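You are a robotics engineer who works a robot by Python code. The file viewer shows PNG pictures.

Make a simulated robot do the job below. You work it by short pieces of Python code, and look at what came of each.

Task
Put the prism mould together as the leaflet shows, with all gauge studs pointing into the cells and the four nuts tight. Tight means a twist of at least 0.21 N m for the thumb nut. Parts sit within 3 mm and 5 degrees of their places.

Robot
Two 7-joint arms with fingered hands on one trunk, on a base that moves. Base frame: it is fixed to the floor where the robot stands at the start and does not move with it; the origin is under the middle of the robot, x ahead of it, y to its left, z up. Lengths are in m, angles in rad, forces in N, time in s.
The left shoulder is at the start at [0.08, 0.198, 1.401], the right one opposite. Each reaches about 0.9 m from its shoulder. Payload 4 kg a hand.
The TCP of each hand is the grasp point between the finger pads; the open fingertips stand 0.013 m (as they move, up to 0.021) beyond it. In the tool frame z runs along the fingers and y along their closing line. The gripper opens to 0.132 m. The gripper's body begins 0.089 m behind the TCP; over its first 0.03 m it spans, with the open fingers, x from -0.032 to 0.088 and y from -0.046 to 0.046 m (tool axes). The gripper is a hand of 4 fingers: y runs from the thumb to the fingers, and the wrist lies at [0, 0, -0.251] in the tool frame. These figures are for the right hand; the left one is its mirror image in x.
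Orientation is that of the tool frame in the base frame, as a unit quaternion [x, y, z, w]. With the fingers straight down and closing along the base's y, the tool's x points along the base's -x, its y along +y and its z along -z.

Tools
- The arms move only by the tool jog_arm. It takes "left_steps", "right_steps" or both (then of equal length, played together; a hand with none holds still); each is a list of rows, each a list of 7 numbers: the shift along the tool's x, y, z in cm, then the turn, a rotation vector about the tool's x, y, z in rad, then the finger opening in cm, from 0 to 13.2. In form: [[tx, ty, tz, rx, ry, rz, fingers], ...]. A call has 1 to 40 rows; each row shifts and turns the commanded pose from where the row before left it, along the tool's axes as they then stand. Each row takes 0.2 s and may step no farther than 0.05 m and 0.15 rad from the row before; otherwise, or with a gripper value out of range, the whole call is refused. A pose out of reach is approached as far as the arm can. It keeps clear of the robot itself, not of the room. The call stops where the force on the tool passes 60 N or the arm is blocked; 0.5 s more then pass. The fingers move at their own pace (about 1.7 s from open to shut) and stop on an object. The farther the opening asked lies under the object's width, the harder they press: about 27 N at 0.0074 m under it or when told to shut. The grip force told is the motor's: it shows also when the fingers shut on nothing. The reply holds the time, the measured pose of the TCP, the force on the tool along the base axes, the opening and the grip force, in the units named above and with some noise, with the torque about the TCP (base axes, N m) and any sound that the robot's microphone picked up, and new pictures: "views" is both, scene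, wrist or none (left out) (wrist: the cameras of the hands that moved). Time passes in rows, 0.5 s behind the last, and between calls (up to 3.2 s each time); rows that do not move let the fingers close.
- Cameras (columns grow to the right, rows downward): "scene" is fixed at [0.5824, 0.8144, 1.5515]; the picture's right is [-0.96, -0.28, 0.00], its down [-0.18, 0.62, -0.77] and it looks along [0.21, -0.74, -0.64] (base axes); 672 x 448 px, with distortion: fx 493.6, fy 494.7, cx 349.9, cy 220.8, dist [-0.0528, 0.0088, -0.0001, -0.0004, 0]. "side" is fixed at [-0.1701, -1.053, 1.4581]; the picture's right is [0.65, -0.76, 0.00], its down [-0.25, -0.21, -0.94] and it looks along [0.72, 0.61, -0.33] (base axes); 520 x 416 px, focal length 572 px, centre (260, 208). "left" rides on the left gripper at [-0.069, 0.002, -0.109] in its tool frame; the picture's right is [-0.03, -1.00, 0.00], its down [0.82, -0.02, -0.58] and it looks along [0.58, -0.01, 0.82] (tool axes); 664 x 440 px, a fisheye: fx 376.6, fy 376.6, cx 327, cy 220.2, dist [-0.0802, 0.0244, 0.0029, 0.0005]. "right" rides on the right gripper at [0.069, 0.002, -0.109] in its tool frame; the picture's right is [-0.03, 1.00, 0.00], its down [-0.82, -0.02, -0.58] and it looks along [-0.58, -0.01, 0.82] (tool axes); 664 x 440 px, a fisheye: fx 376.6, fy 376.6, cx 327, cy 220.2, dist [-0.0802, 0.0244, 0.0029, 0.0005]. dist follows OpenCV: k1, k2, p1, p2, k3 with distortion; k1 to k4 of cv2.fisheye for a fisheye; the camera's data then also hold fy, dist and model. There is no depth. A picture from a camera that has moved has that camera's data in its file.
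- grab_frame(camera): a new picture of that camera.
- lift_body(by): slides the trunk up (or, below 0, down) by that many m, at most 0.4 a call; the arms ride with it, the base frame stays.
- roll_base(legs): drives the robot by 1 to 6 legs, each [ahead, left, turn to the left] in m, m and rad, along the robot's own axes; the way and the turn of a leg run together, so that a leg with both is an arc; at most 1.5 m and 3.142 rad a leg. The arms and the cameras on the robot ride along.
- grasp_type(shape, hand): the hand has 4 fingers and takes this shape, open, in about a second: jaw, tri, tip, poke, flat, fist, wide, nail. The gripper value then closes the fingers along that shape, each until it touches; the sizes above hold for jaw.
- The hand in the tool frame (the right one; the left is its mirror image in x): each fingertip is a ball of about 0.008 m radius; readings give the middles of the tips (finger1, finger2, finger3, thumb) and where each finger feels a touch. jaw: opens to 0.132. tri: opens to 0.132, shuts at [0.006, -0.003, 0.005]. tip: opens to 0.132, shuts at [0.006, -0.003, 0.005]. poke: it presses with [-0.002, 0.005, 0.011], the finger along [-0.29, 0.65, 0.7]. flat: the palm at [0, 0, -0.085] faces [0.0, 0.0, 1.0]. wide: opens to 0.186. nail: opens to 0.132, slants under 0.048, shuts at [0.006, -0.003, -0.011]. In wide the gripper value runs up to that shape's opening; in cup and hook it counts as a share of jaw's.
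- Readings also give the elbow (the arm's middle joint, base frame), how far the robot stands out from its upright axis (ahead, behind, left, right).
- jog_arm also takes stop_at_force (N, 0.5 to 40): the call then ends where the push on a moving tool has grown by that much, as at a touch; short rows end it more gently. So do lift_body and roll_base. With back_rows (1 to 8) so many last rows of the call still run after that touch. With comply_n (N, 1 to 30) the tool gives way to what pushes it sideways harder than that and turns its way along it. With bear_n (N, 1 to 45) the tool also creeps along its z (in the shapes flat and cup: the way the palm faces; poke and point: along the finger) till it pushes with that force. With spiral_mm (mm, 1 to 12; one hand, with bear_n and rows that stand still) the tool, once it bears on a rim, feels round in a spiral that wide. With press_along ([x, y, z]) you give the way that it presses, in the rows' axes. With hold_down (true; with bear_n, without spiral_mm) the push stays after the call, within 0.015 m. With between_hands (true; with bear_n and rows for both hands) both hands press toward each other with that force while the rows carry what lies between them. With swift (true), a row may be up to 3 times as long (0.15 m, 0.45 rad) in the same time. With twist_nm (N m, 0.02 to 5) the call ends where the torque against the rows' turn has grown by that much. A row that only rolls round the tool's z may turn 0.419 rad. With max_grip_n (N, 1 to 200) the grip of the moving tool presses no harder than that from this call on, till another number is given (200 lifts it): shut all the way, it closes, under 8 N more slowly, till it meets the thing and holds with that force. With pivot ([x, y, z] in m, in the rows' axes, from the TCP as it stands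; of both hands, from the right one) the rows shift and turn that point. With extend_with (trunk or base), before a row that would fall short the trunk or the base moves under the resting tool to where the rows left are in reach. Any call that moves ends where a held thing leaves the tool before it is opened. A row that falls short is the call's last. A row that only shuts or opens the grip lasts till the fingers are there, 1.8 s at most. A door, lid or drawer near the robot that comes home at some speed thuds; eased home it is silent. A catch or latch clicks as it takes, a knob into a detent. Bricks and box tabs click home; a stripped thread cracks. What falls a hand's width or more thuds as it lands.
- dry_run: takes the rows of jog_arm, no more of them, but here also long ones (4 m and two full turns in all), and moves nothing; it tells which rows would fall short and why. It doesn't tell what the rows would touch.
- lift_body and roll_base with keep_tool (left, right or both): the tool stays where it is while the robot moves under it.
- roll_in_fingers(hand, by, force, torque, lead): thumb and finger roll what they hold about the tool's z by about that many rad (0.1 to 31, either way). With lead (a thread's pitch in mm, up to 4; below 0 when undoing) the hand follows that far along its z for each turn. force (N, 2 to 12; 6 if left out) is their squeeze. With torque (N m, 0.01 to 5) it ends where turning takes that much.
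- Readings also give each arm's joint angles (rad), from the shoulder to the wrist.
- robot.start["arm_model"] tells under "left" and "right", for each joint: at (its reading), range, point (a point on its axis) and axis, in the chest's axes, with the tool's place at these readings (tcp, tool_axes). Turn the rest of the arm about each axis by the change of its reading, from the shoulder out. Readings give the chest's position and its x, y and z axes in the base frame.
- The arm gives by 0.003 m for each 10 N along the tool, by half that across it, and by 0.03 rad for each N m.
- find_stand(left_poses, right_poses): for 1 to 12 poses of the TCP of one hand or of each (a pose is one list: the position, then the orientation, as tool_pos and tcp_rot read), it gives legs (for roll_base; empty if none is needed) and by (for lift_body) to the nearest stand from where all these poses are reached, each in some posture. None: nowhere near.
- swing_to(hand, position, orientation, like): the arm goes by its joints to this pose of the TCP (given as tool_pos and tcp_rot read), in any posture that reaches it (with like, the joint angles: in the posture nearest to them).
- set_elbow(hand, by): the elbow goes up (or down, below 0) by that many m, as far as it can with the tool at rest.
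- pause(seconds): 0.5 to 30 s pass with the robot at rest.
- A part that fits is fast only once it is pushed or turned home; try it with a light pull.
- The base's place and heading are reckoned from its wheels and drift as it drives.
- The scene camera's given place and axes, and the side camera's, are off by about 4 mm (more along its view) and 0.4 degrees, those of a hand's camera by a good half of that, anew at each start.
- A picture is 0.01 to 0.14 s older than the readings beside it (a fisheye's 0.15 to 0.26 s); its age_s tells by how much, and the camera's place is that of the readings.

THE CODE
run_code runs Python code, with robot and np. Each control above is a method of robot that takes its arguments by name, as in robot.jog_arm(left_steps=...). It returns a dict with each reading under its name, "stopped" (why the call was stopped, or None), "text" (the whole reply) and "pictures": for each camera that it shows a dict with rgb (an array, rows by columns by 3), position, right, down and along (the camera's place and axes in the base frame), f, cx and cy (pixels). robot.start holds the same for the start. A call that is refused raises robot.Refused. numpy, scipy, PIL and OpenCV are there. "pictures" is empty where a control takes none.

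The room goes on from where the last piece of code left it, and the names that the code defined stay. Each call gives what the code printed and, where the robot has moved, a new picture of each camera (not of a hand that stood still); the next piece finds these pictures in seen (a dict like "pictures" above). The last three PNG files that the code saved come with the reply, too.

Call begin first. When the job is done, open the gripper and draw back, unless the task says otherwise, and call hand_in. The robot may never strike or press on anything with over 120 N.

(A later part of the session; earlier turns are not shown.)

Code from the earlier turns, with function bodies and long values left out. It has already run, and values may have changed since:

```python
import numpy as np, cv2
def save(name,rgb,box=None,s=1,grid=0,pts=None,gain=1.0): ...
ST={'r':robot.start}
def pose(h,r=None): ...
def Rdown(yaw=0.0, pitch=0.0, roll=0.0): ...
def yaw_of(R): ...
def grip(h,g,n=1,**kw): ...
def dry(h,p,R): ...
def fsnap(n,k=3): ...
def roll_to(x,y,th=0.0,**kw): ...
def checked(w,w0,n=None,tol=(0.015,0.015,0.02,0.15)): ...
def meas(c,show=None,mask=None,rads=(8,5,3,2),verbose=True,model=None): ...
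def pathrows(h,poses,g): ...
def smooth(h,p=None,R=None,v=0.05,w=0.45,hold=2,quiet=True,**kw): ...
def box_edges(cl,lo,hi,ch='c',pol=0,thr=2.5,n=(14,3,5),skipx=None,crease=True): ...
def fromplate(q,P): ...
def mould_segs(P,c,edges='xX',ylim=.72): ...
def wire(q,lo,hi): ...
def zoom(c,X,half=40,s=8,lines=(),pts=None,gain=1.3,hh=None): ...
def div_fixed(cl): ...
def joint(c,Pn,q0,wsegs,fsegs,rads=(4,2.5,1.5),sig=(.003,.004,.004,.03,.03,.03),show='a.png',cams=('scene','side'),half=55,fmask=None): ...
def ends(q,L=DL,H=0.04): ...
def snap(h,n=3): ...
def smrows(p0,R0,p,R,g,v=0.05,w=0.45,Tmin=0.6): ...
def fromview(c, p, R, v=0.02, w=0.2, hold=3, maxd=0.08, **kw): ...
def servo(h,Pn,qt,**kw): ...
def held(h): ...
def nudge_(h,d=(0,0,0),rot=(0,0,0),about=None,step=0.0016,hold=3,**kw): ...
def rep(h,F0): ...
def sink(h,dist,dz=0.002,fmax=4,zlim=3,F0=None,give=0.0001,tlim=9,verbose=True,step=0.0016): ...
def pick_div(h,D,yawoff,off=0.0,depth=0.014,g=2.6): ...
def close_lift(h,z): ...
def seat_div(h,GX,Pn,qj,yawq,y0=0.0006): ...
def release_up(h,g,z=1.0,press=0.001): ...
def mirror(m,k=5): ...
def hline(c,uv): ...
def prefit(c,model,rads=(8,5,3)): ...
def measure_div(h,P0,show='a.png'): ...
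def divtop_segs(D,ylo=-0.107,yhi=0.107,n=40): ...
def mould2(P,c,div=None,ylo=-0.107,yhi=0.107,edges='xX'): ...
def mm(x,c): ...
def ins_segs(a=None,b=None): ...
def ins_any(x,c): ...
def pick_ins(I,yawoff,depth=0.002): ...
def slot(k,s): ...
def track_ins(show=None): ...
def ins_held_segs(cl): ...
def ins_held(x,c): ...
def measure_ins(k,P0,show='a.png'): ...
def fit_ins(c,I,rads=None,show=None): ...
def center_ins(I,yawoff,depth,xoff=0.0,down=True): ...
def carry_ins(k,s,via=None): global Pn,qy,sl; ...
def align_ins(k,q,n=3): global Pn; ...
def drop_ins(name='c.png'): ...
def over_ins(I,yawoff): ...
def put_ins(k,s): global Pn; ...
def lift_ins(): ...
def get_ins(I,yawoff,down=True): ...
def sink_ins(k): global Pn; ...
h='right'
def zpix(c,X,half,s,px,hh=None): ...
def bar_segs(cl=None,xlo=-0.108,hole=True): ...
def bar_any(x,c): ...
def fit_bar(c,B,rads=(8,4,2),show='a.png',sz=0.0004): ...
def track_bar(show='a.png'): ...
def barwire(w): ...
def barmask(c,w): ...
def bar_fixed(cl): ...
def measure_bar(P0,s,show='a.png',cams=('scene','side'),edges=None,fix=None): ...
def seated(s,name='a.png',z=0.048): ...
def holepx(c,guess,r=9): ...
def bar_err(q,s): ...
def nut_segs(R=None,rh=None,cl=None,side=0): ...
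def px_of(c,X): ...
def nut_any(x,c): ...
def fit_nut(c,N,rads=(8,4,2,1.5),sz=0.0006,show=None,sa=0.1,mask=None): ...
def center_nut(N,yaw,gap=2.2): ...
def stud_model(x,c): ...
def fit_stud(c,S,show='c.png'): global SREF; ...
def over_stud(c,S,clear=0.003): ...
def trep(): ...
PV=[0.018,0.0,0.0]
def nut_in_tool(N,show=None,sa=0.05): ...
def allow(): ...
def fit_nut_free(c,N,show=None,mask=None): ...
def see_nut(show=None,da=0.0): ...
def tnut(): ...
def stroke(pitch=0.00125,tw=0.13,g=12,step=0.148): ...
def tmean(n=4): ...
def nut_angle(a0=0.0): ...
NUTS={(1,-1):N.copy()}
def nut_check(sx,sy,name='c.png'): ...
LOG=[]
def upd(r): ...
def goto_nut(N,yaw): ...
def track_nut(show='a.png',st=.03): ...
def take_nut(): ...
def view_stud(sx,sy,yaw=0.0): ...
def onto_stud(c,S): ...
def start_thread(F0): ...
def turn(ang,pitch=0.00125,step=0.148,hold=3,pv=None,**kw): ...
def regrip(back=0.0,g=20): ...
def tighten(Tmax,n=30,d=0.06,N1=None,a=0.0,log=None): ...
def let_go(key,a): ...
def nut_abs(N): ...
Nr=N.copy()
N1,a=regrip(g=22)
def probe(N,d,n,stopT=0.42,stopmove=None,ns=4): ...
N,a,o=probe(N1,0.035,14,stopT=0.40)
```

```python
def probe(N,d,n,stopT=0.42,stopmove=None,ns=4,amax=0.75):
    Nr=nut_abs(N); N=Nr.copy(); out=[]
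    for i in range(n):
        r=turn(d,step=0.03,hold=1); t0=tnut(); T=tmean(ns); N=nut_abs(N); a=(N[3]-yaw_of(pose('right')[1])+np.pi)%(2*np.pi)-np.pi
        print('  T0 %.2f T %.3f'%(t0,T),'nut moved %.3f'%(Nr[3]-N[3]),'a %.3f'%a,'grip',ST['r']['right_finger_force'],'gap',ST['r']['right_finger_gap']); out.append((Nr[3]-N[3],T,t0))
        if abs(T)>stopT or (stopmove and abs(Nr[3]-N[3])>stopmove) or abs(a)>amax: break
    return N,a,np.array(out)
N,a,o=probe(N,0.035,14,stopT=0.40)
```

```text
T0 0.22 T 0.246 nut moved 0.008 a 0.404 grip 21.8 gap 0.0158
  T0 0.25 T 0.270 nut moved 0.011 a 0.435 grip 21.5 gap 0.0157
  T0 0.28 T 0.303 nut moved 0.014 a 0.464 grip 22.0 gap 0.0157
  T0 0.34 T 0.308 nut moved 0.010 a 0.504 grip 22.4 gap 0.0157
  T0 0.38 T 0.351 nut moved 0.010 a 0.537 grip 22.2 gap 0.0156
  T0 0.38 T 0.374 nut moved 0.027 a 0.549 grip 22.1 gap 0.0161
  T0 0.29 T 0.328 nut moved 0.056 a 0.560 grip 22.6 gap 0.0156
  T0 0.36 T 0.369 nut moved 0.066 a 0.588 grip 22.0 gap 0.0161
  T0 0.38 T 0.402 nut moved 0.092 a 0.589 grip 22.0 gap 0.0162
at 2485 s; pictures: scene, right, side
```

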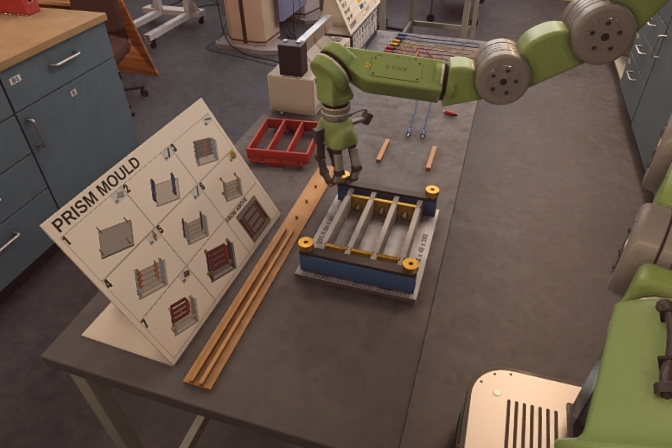

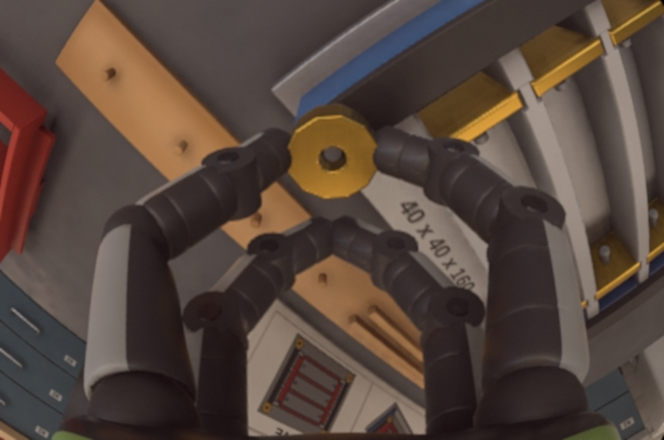

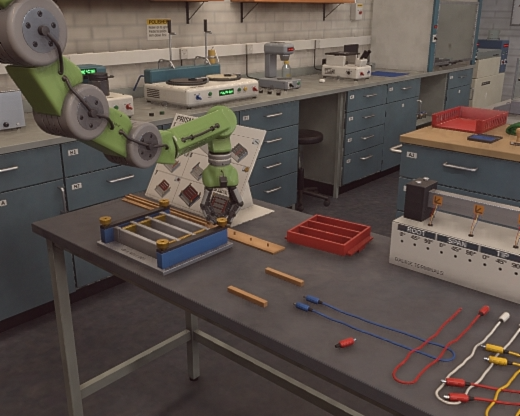

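```python
N,a,o=probe(N,0.03,5,stopT=0.425,ns=6); print(N)
```

```text
T0 0.43 T 0.407 nut moved 0.022 a 0.599 grip 22.0 gap 0.0162
  T0 0.44 T 0.416 nut moved 0.040 a 0.611 grip 22.5 gap 0.0162
  T0 0.44 T 0.439 nut moved 0.092 a 0.588 grip 22.1 gap 0.0162
[ 0.8414 -0.0651  0.9307  1.4114]
at 2497 s; pictures: scene, right, side
```

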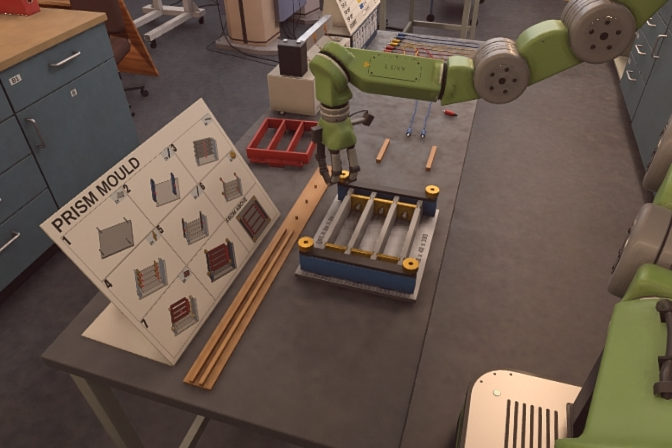

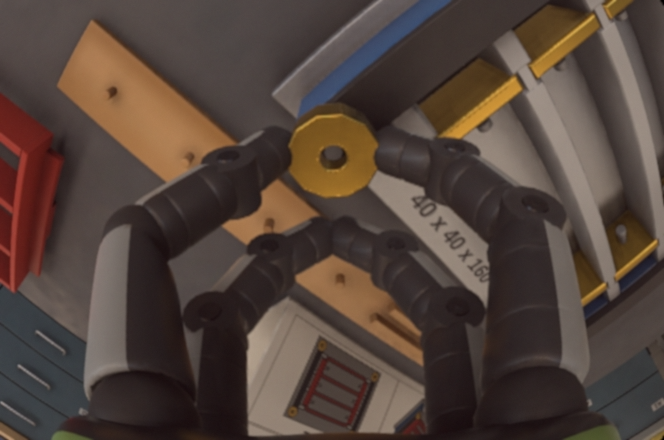

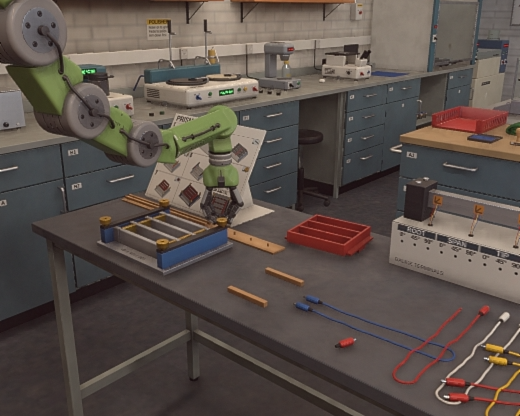

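```python
import inspect
h='right'
r=turn(-0.12,pitch=0,step=0.03,hold=2); print(r['right_wrist_torque'], r['stopped'])
r=grip(h,3.9,n=3,quiet=True); print(ST['r']['right_finger_gap'], ST['r']['right_wrist_torque'])
r=nudge_(h,[0,0,0.03],step=0.005,stop_at_force=3,hold=0); print(r['stopped'])
if not r['stopped']:
    p0,R0=pose(h); smooth(h,[p0[0],p0[1],1.0],v=0.06,hold=1)
print(pose(h)[0], yaw_of(pose(h)[1]) , LOG[-5:])
```

```text
[0.07, 0.0, 0.13] None
0.0397 [0.03, 0.01, 0.02]
None
[ 0.854  -0.0524  1.0013] 0.9317723291234671 []
at 2504 s; pictures: scene, right, side
```

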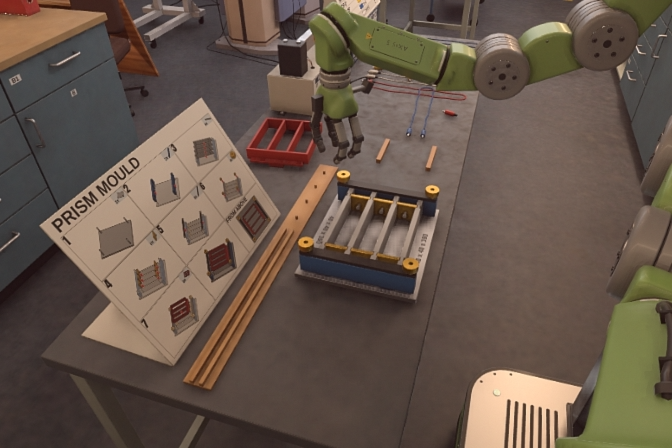

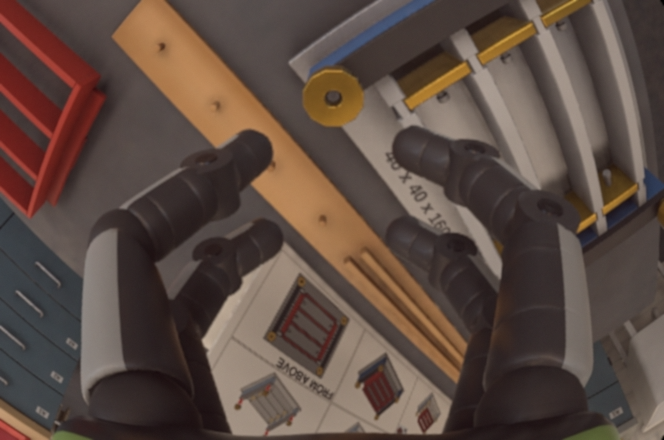

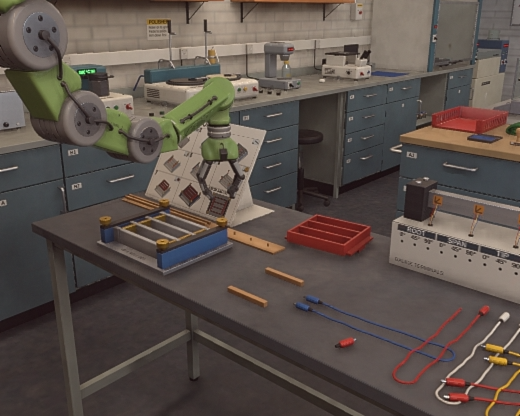

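```python
h='right'
print(dry(h,[0.80,0.0,1.05],Rdown(0)))
p0,R0=pose(h)
smooth(h,[p0[0]-0.03,p0[1],1.05],v=0.1,hold=0)
smooth(h,[0.80,0.0,1.05],Rdown(0.0),v=0.1,hold=2)
c=snap(h)
save('a.png',c['rgb'],s=2,gain=1.2)
cs=fsnap('scene'); save('b.png',cs['rgb'],box=(130,170,300,360),s=6,gain=1.2)
```

```text
every row is in reach
right fingertips at the last pose, as now bent (base frame): [[0.781, 0.029, 1.044], [0.817, 0.028, 1.044], [0.817, -0.026, 1.044], [0.781, -0.027, 1.044]]
None
at 2508 s; pictures: scene, right, side, a.png, b.png
```

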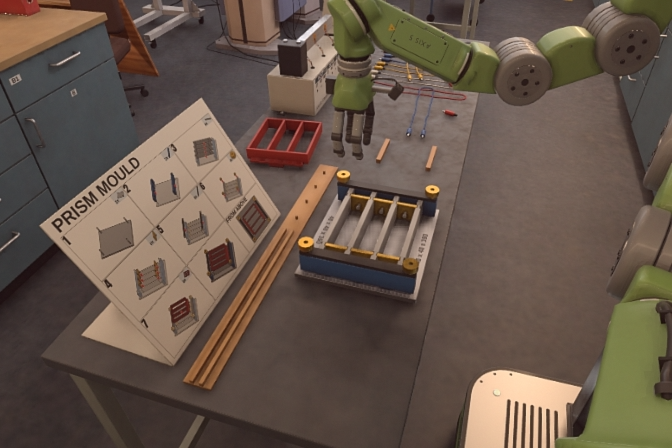

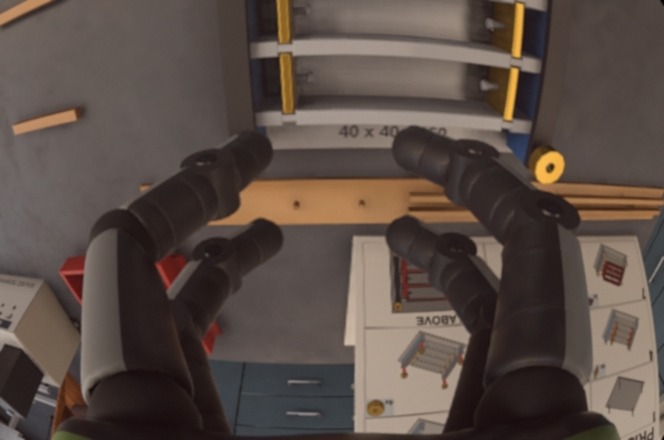

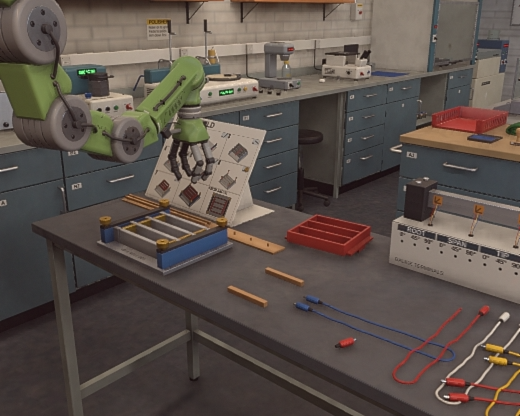

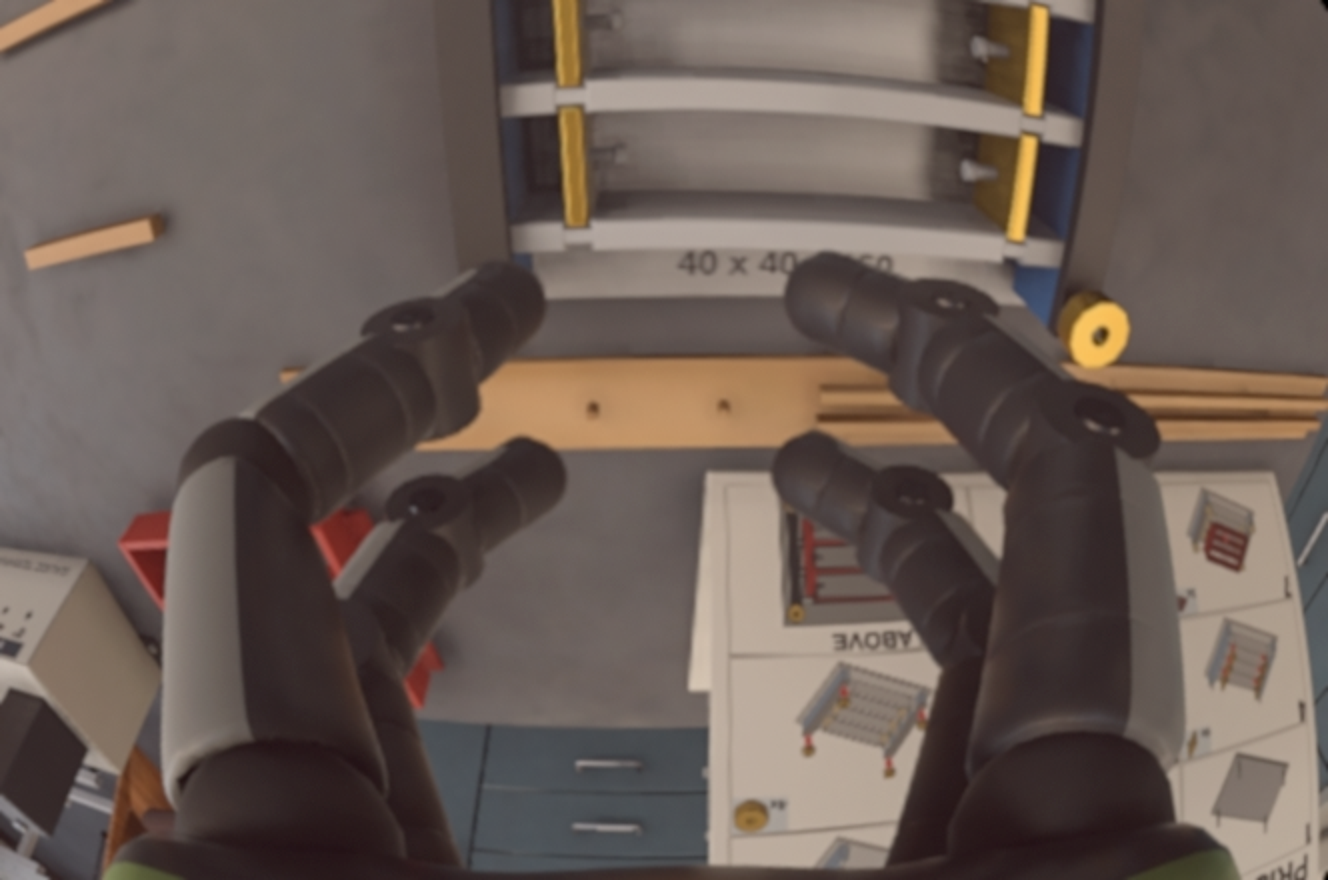

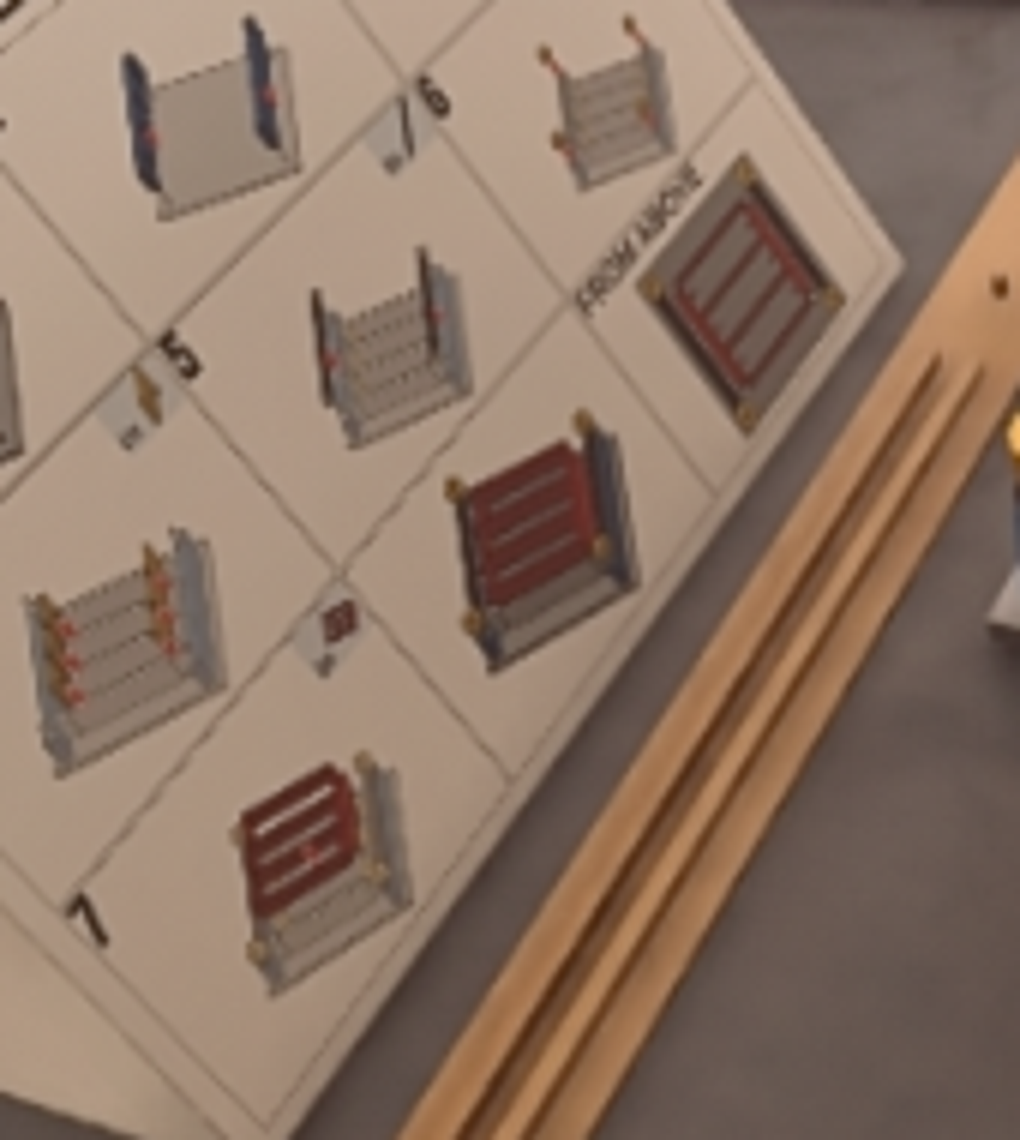

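```python
h='right'
grip(h,13.0,n=2,quiet=True)
print(dry(h,[0.85,0.10,1.04],Rdown(0,-0.0)))
smooth(h,[0.85,0.10,1.04],Rdown(0.0),v=0.1,hold=2)
c=snap(h)
save('a.png',c['rgb'],box=(230,180,480,380),s=6,gain=1.3)
```

```text
every row is in reach
right fingertips at the last pose, as now bent (base frame): [[0.832, 0.173, 1.034], [0.868, 0.173, 1.034], [0.868, 0.027, 1.035], [0.832, 0.027, 1.035]]
None
at 2511 s; pictures: scene, right, side, a.png
```

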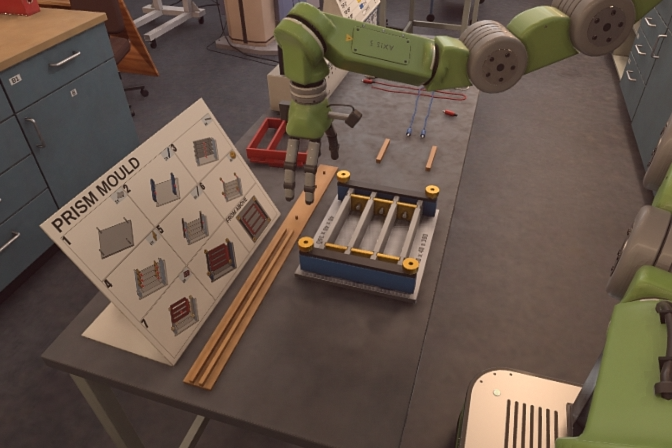

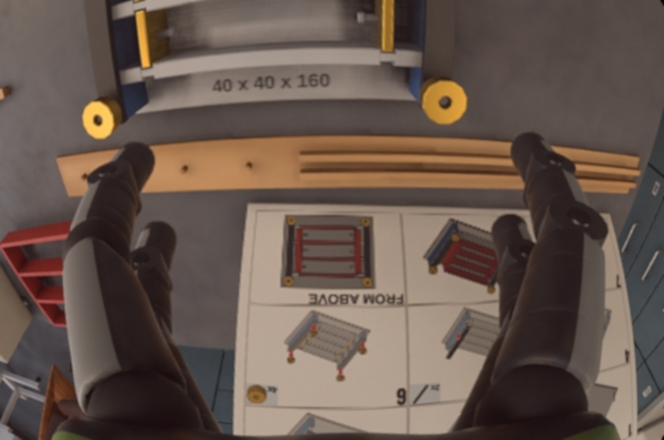

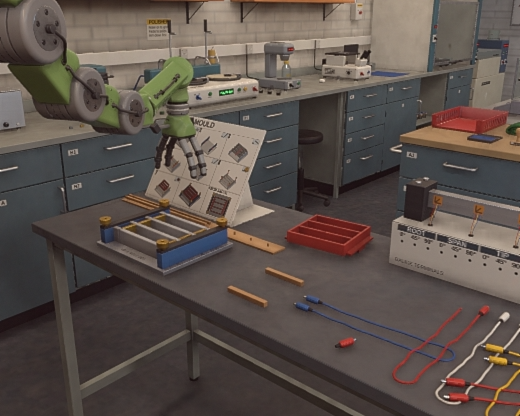

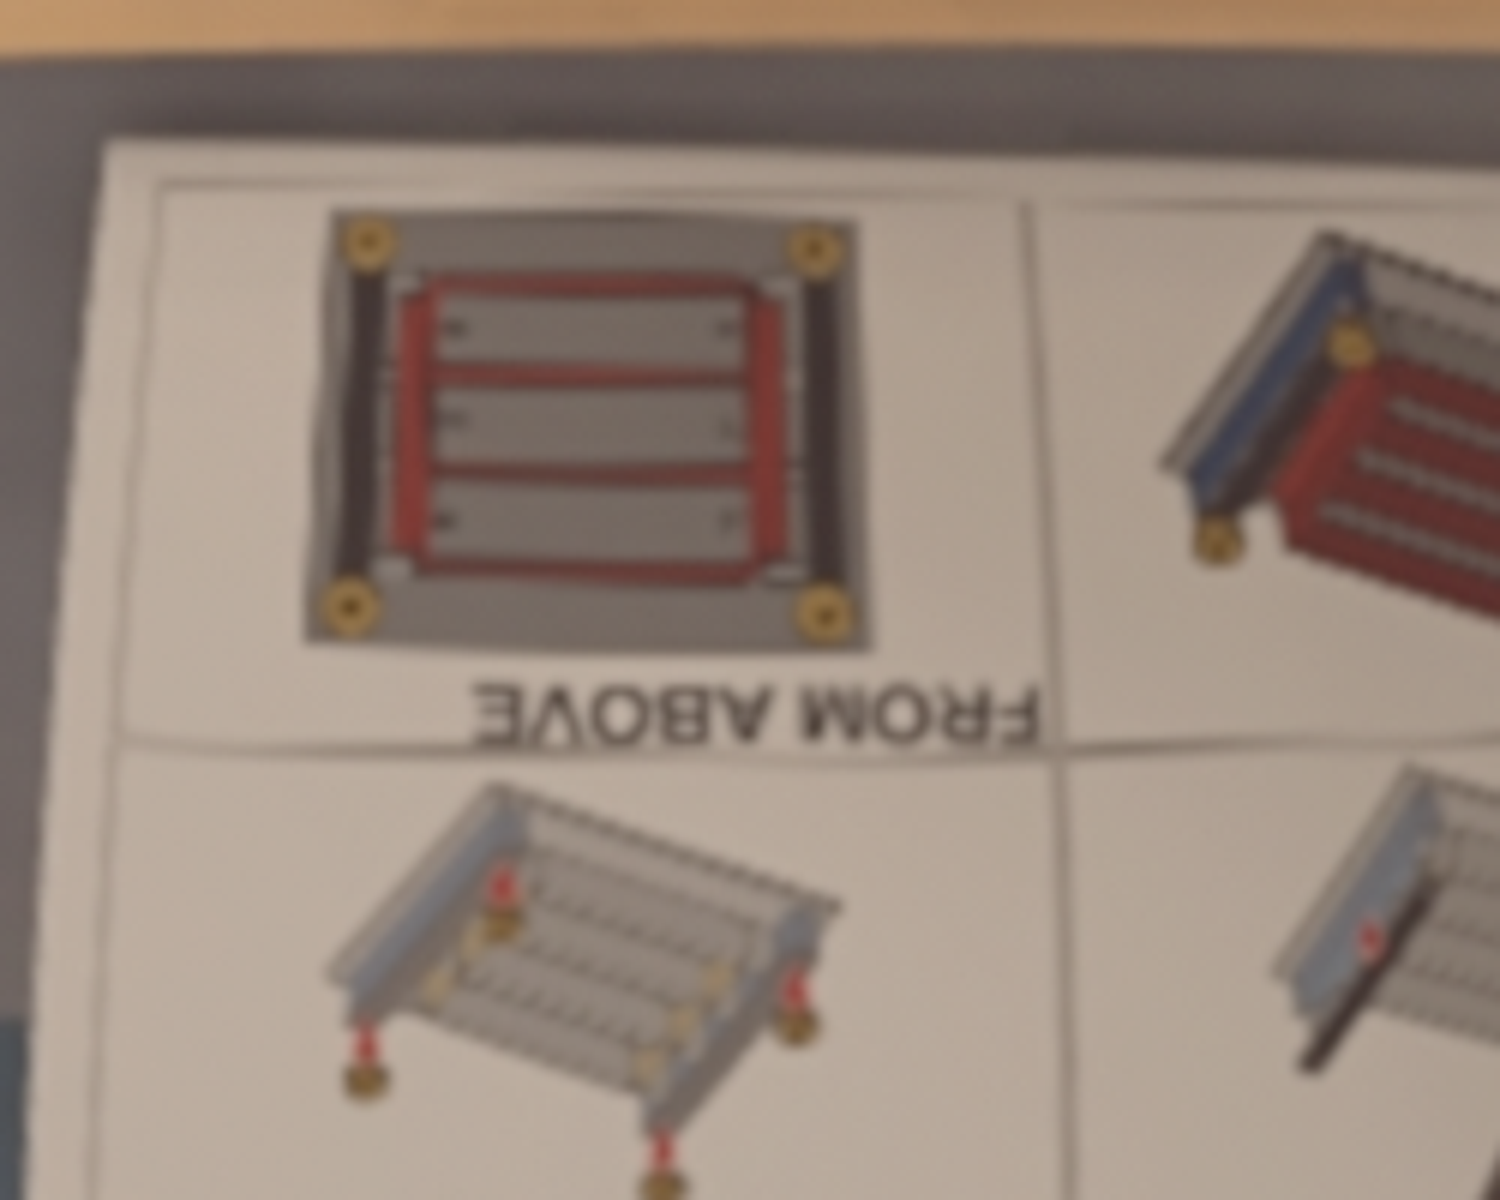

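```python
h='right'
smooth(h,[0.70,-0.12,1.06],Rdown(0.0),v=0.14,hold=0)
roll_to(0.47,-0.08)
print(pose(h)[0], ST['r']['left_tool_pos'])
print(dry(h,[1.0,-0.26,1.02],Rdown(0.1)))
smooth(h,[1.0,-0.26,1.02],Rdown(0.1),v=0.1,hold=2)
c=snap(h); CH1=c
save('a.png',c['rgb'],s=2.5,gain=1.3)
```

```text
base [0.471, -0.0792, -0.01] None
[ 0.9391 -0.2646  1.0587] [0.7028, 0.5476, 1.0596]
every row is in reach
right fingertips at the last pose, as now bent (base frame): [[0.973, -0.189, 1.015], [1.009, -0.185, 1.016], [1.023, -0.33, 1.017], [0.987, -0.334, 1.017]]
None
at 2517 s; pictures: scene, right, left, side, a.png
```

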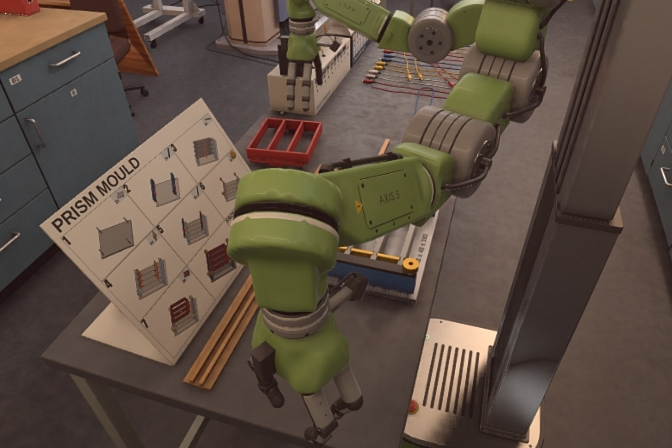

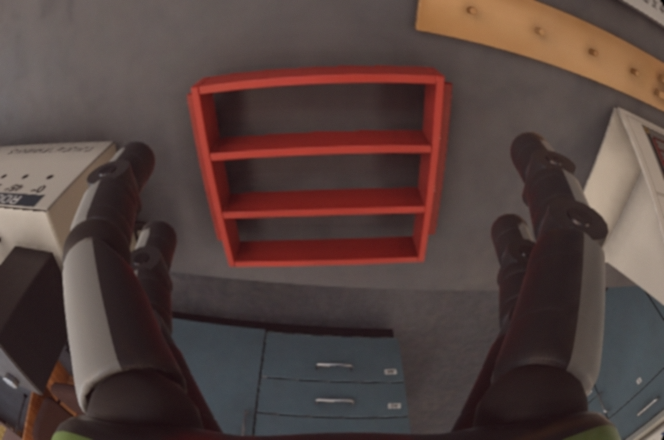

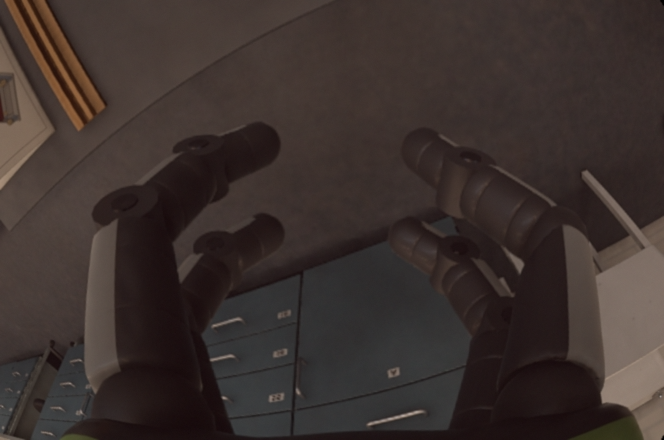

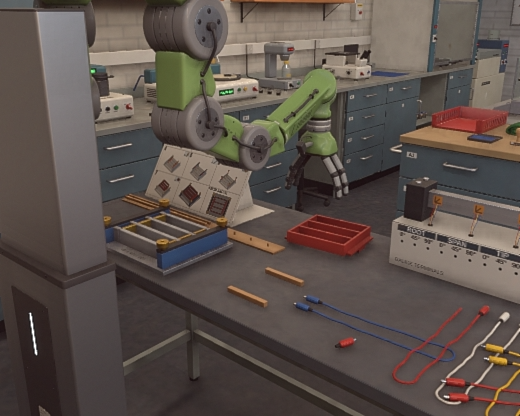

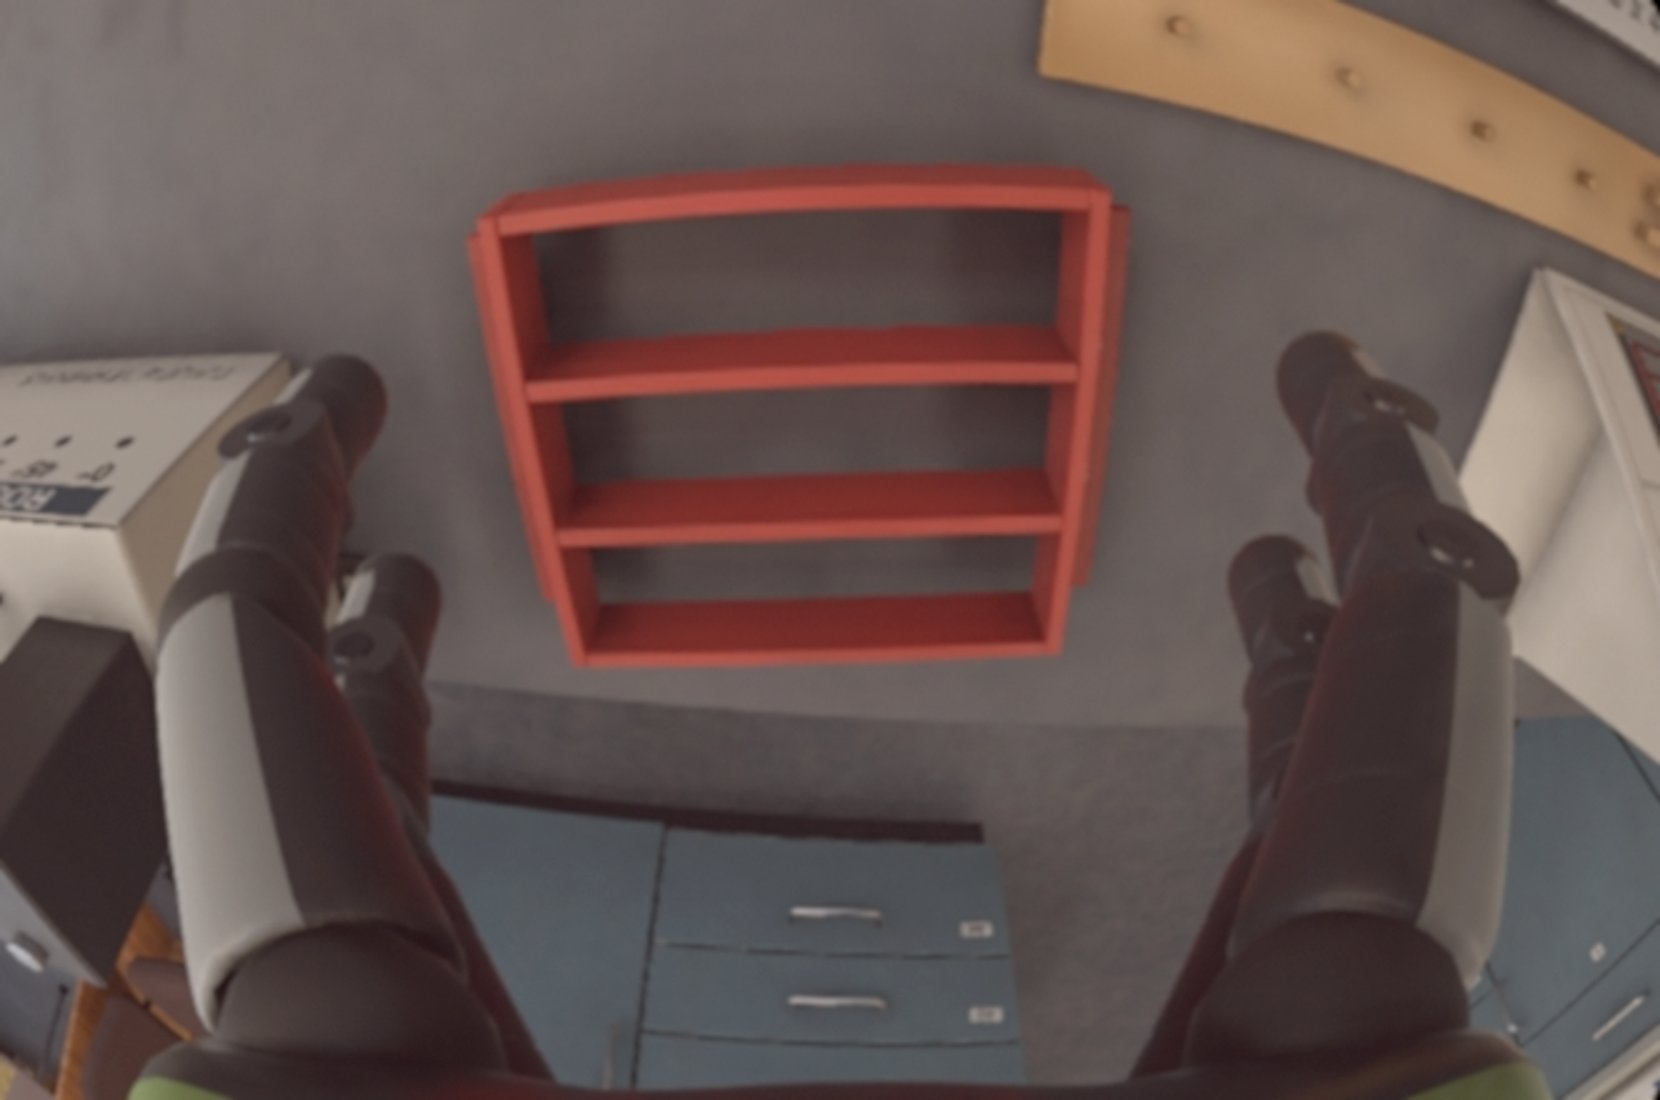

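```python
h='right'
print(dry(h,[1.11,-0.26,1.0],Rdown(0.1)))
smooth(h,[1.11,-0.26,1.0],Rdown(0.1),v=0.1,hold=3); CH2=snap(h)
smooth(h,[1.03,-0.26,0.96],Rdown(0.1),v=0.1,hold=3); CH3=snap(h)
smooth(h,[0.90,-0.27,0.94],Rdown(0.1),v=0.1,hold=3); CH4=snap(h)
save('a.png',CH2['rgb'],s=2.5,gain=1.3);save('b.png',CH3['rgb'],s=2.5,gain=1.3);save('c.png',CH4['rgb'],box=(160,130,500,330),s=5,gain=1.5)
```

```text
every row is in reach
right fingertips at the last pose, as now bent (base frame): [[1.086, -0.19, 0.995], [1.122, -0.186, 0.995], [1.136, -0.332, 0.996], [1.1, -0.335, 0.995]]
None
at 2523 s; pictures: scene, right, side, a.png, b.png, c.png
```

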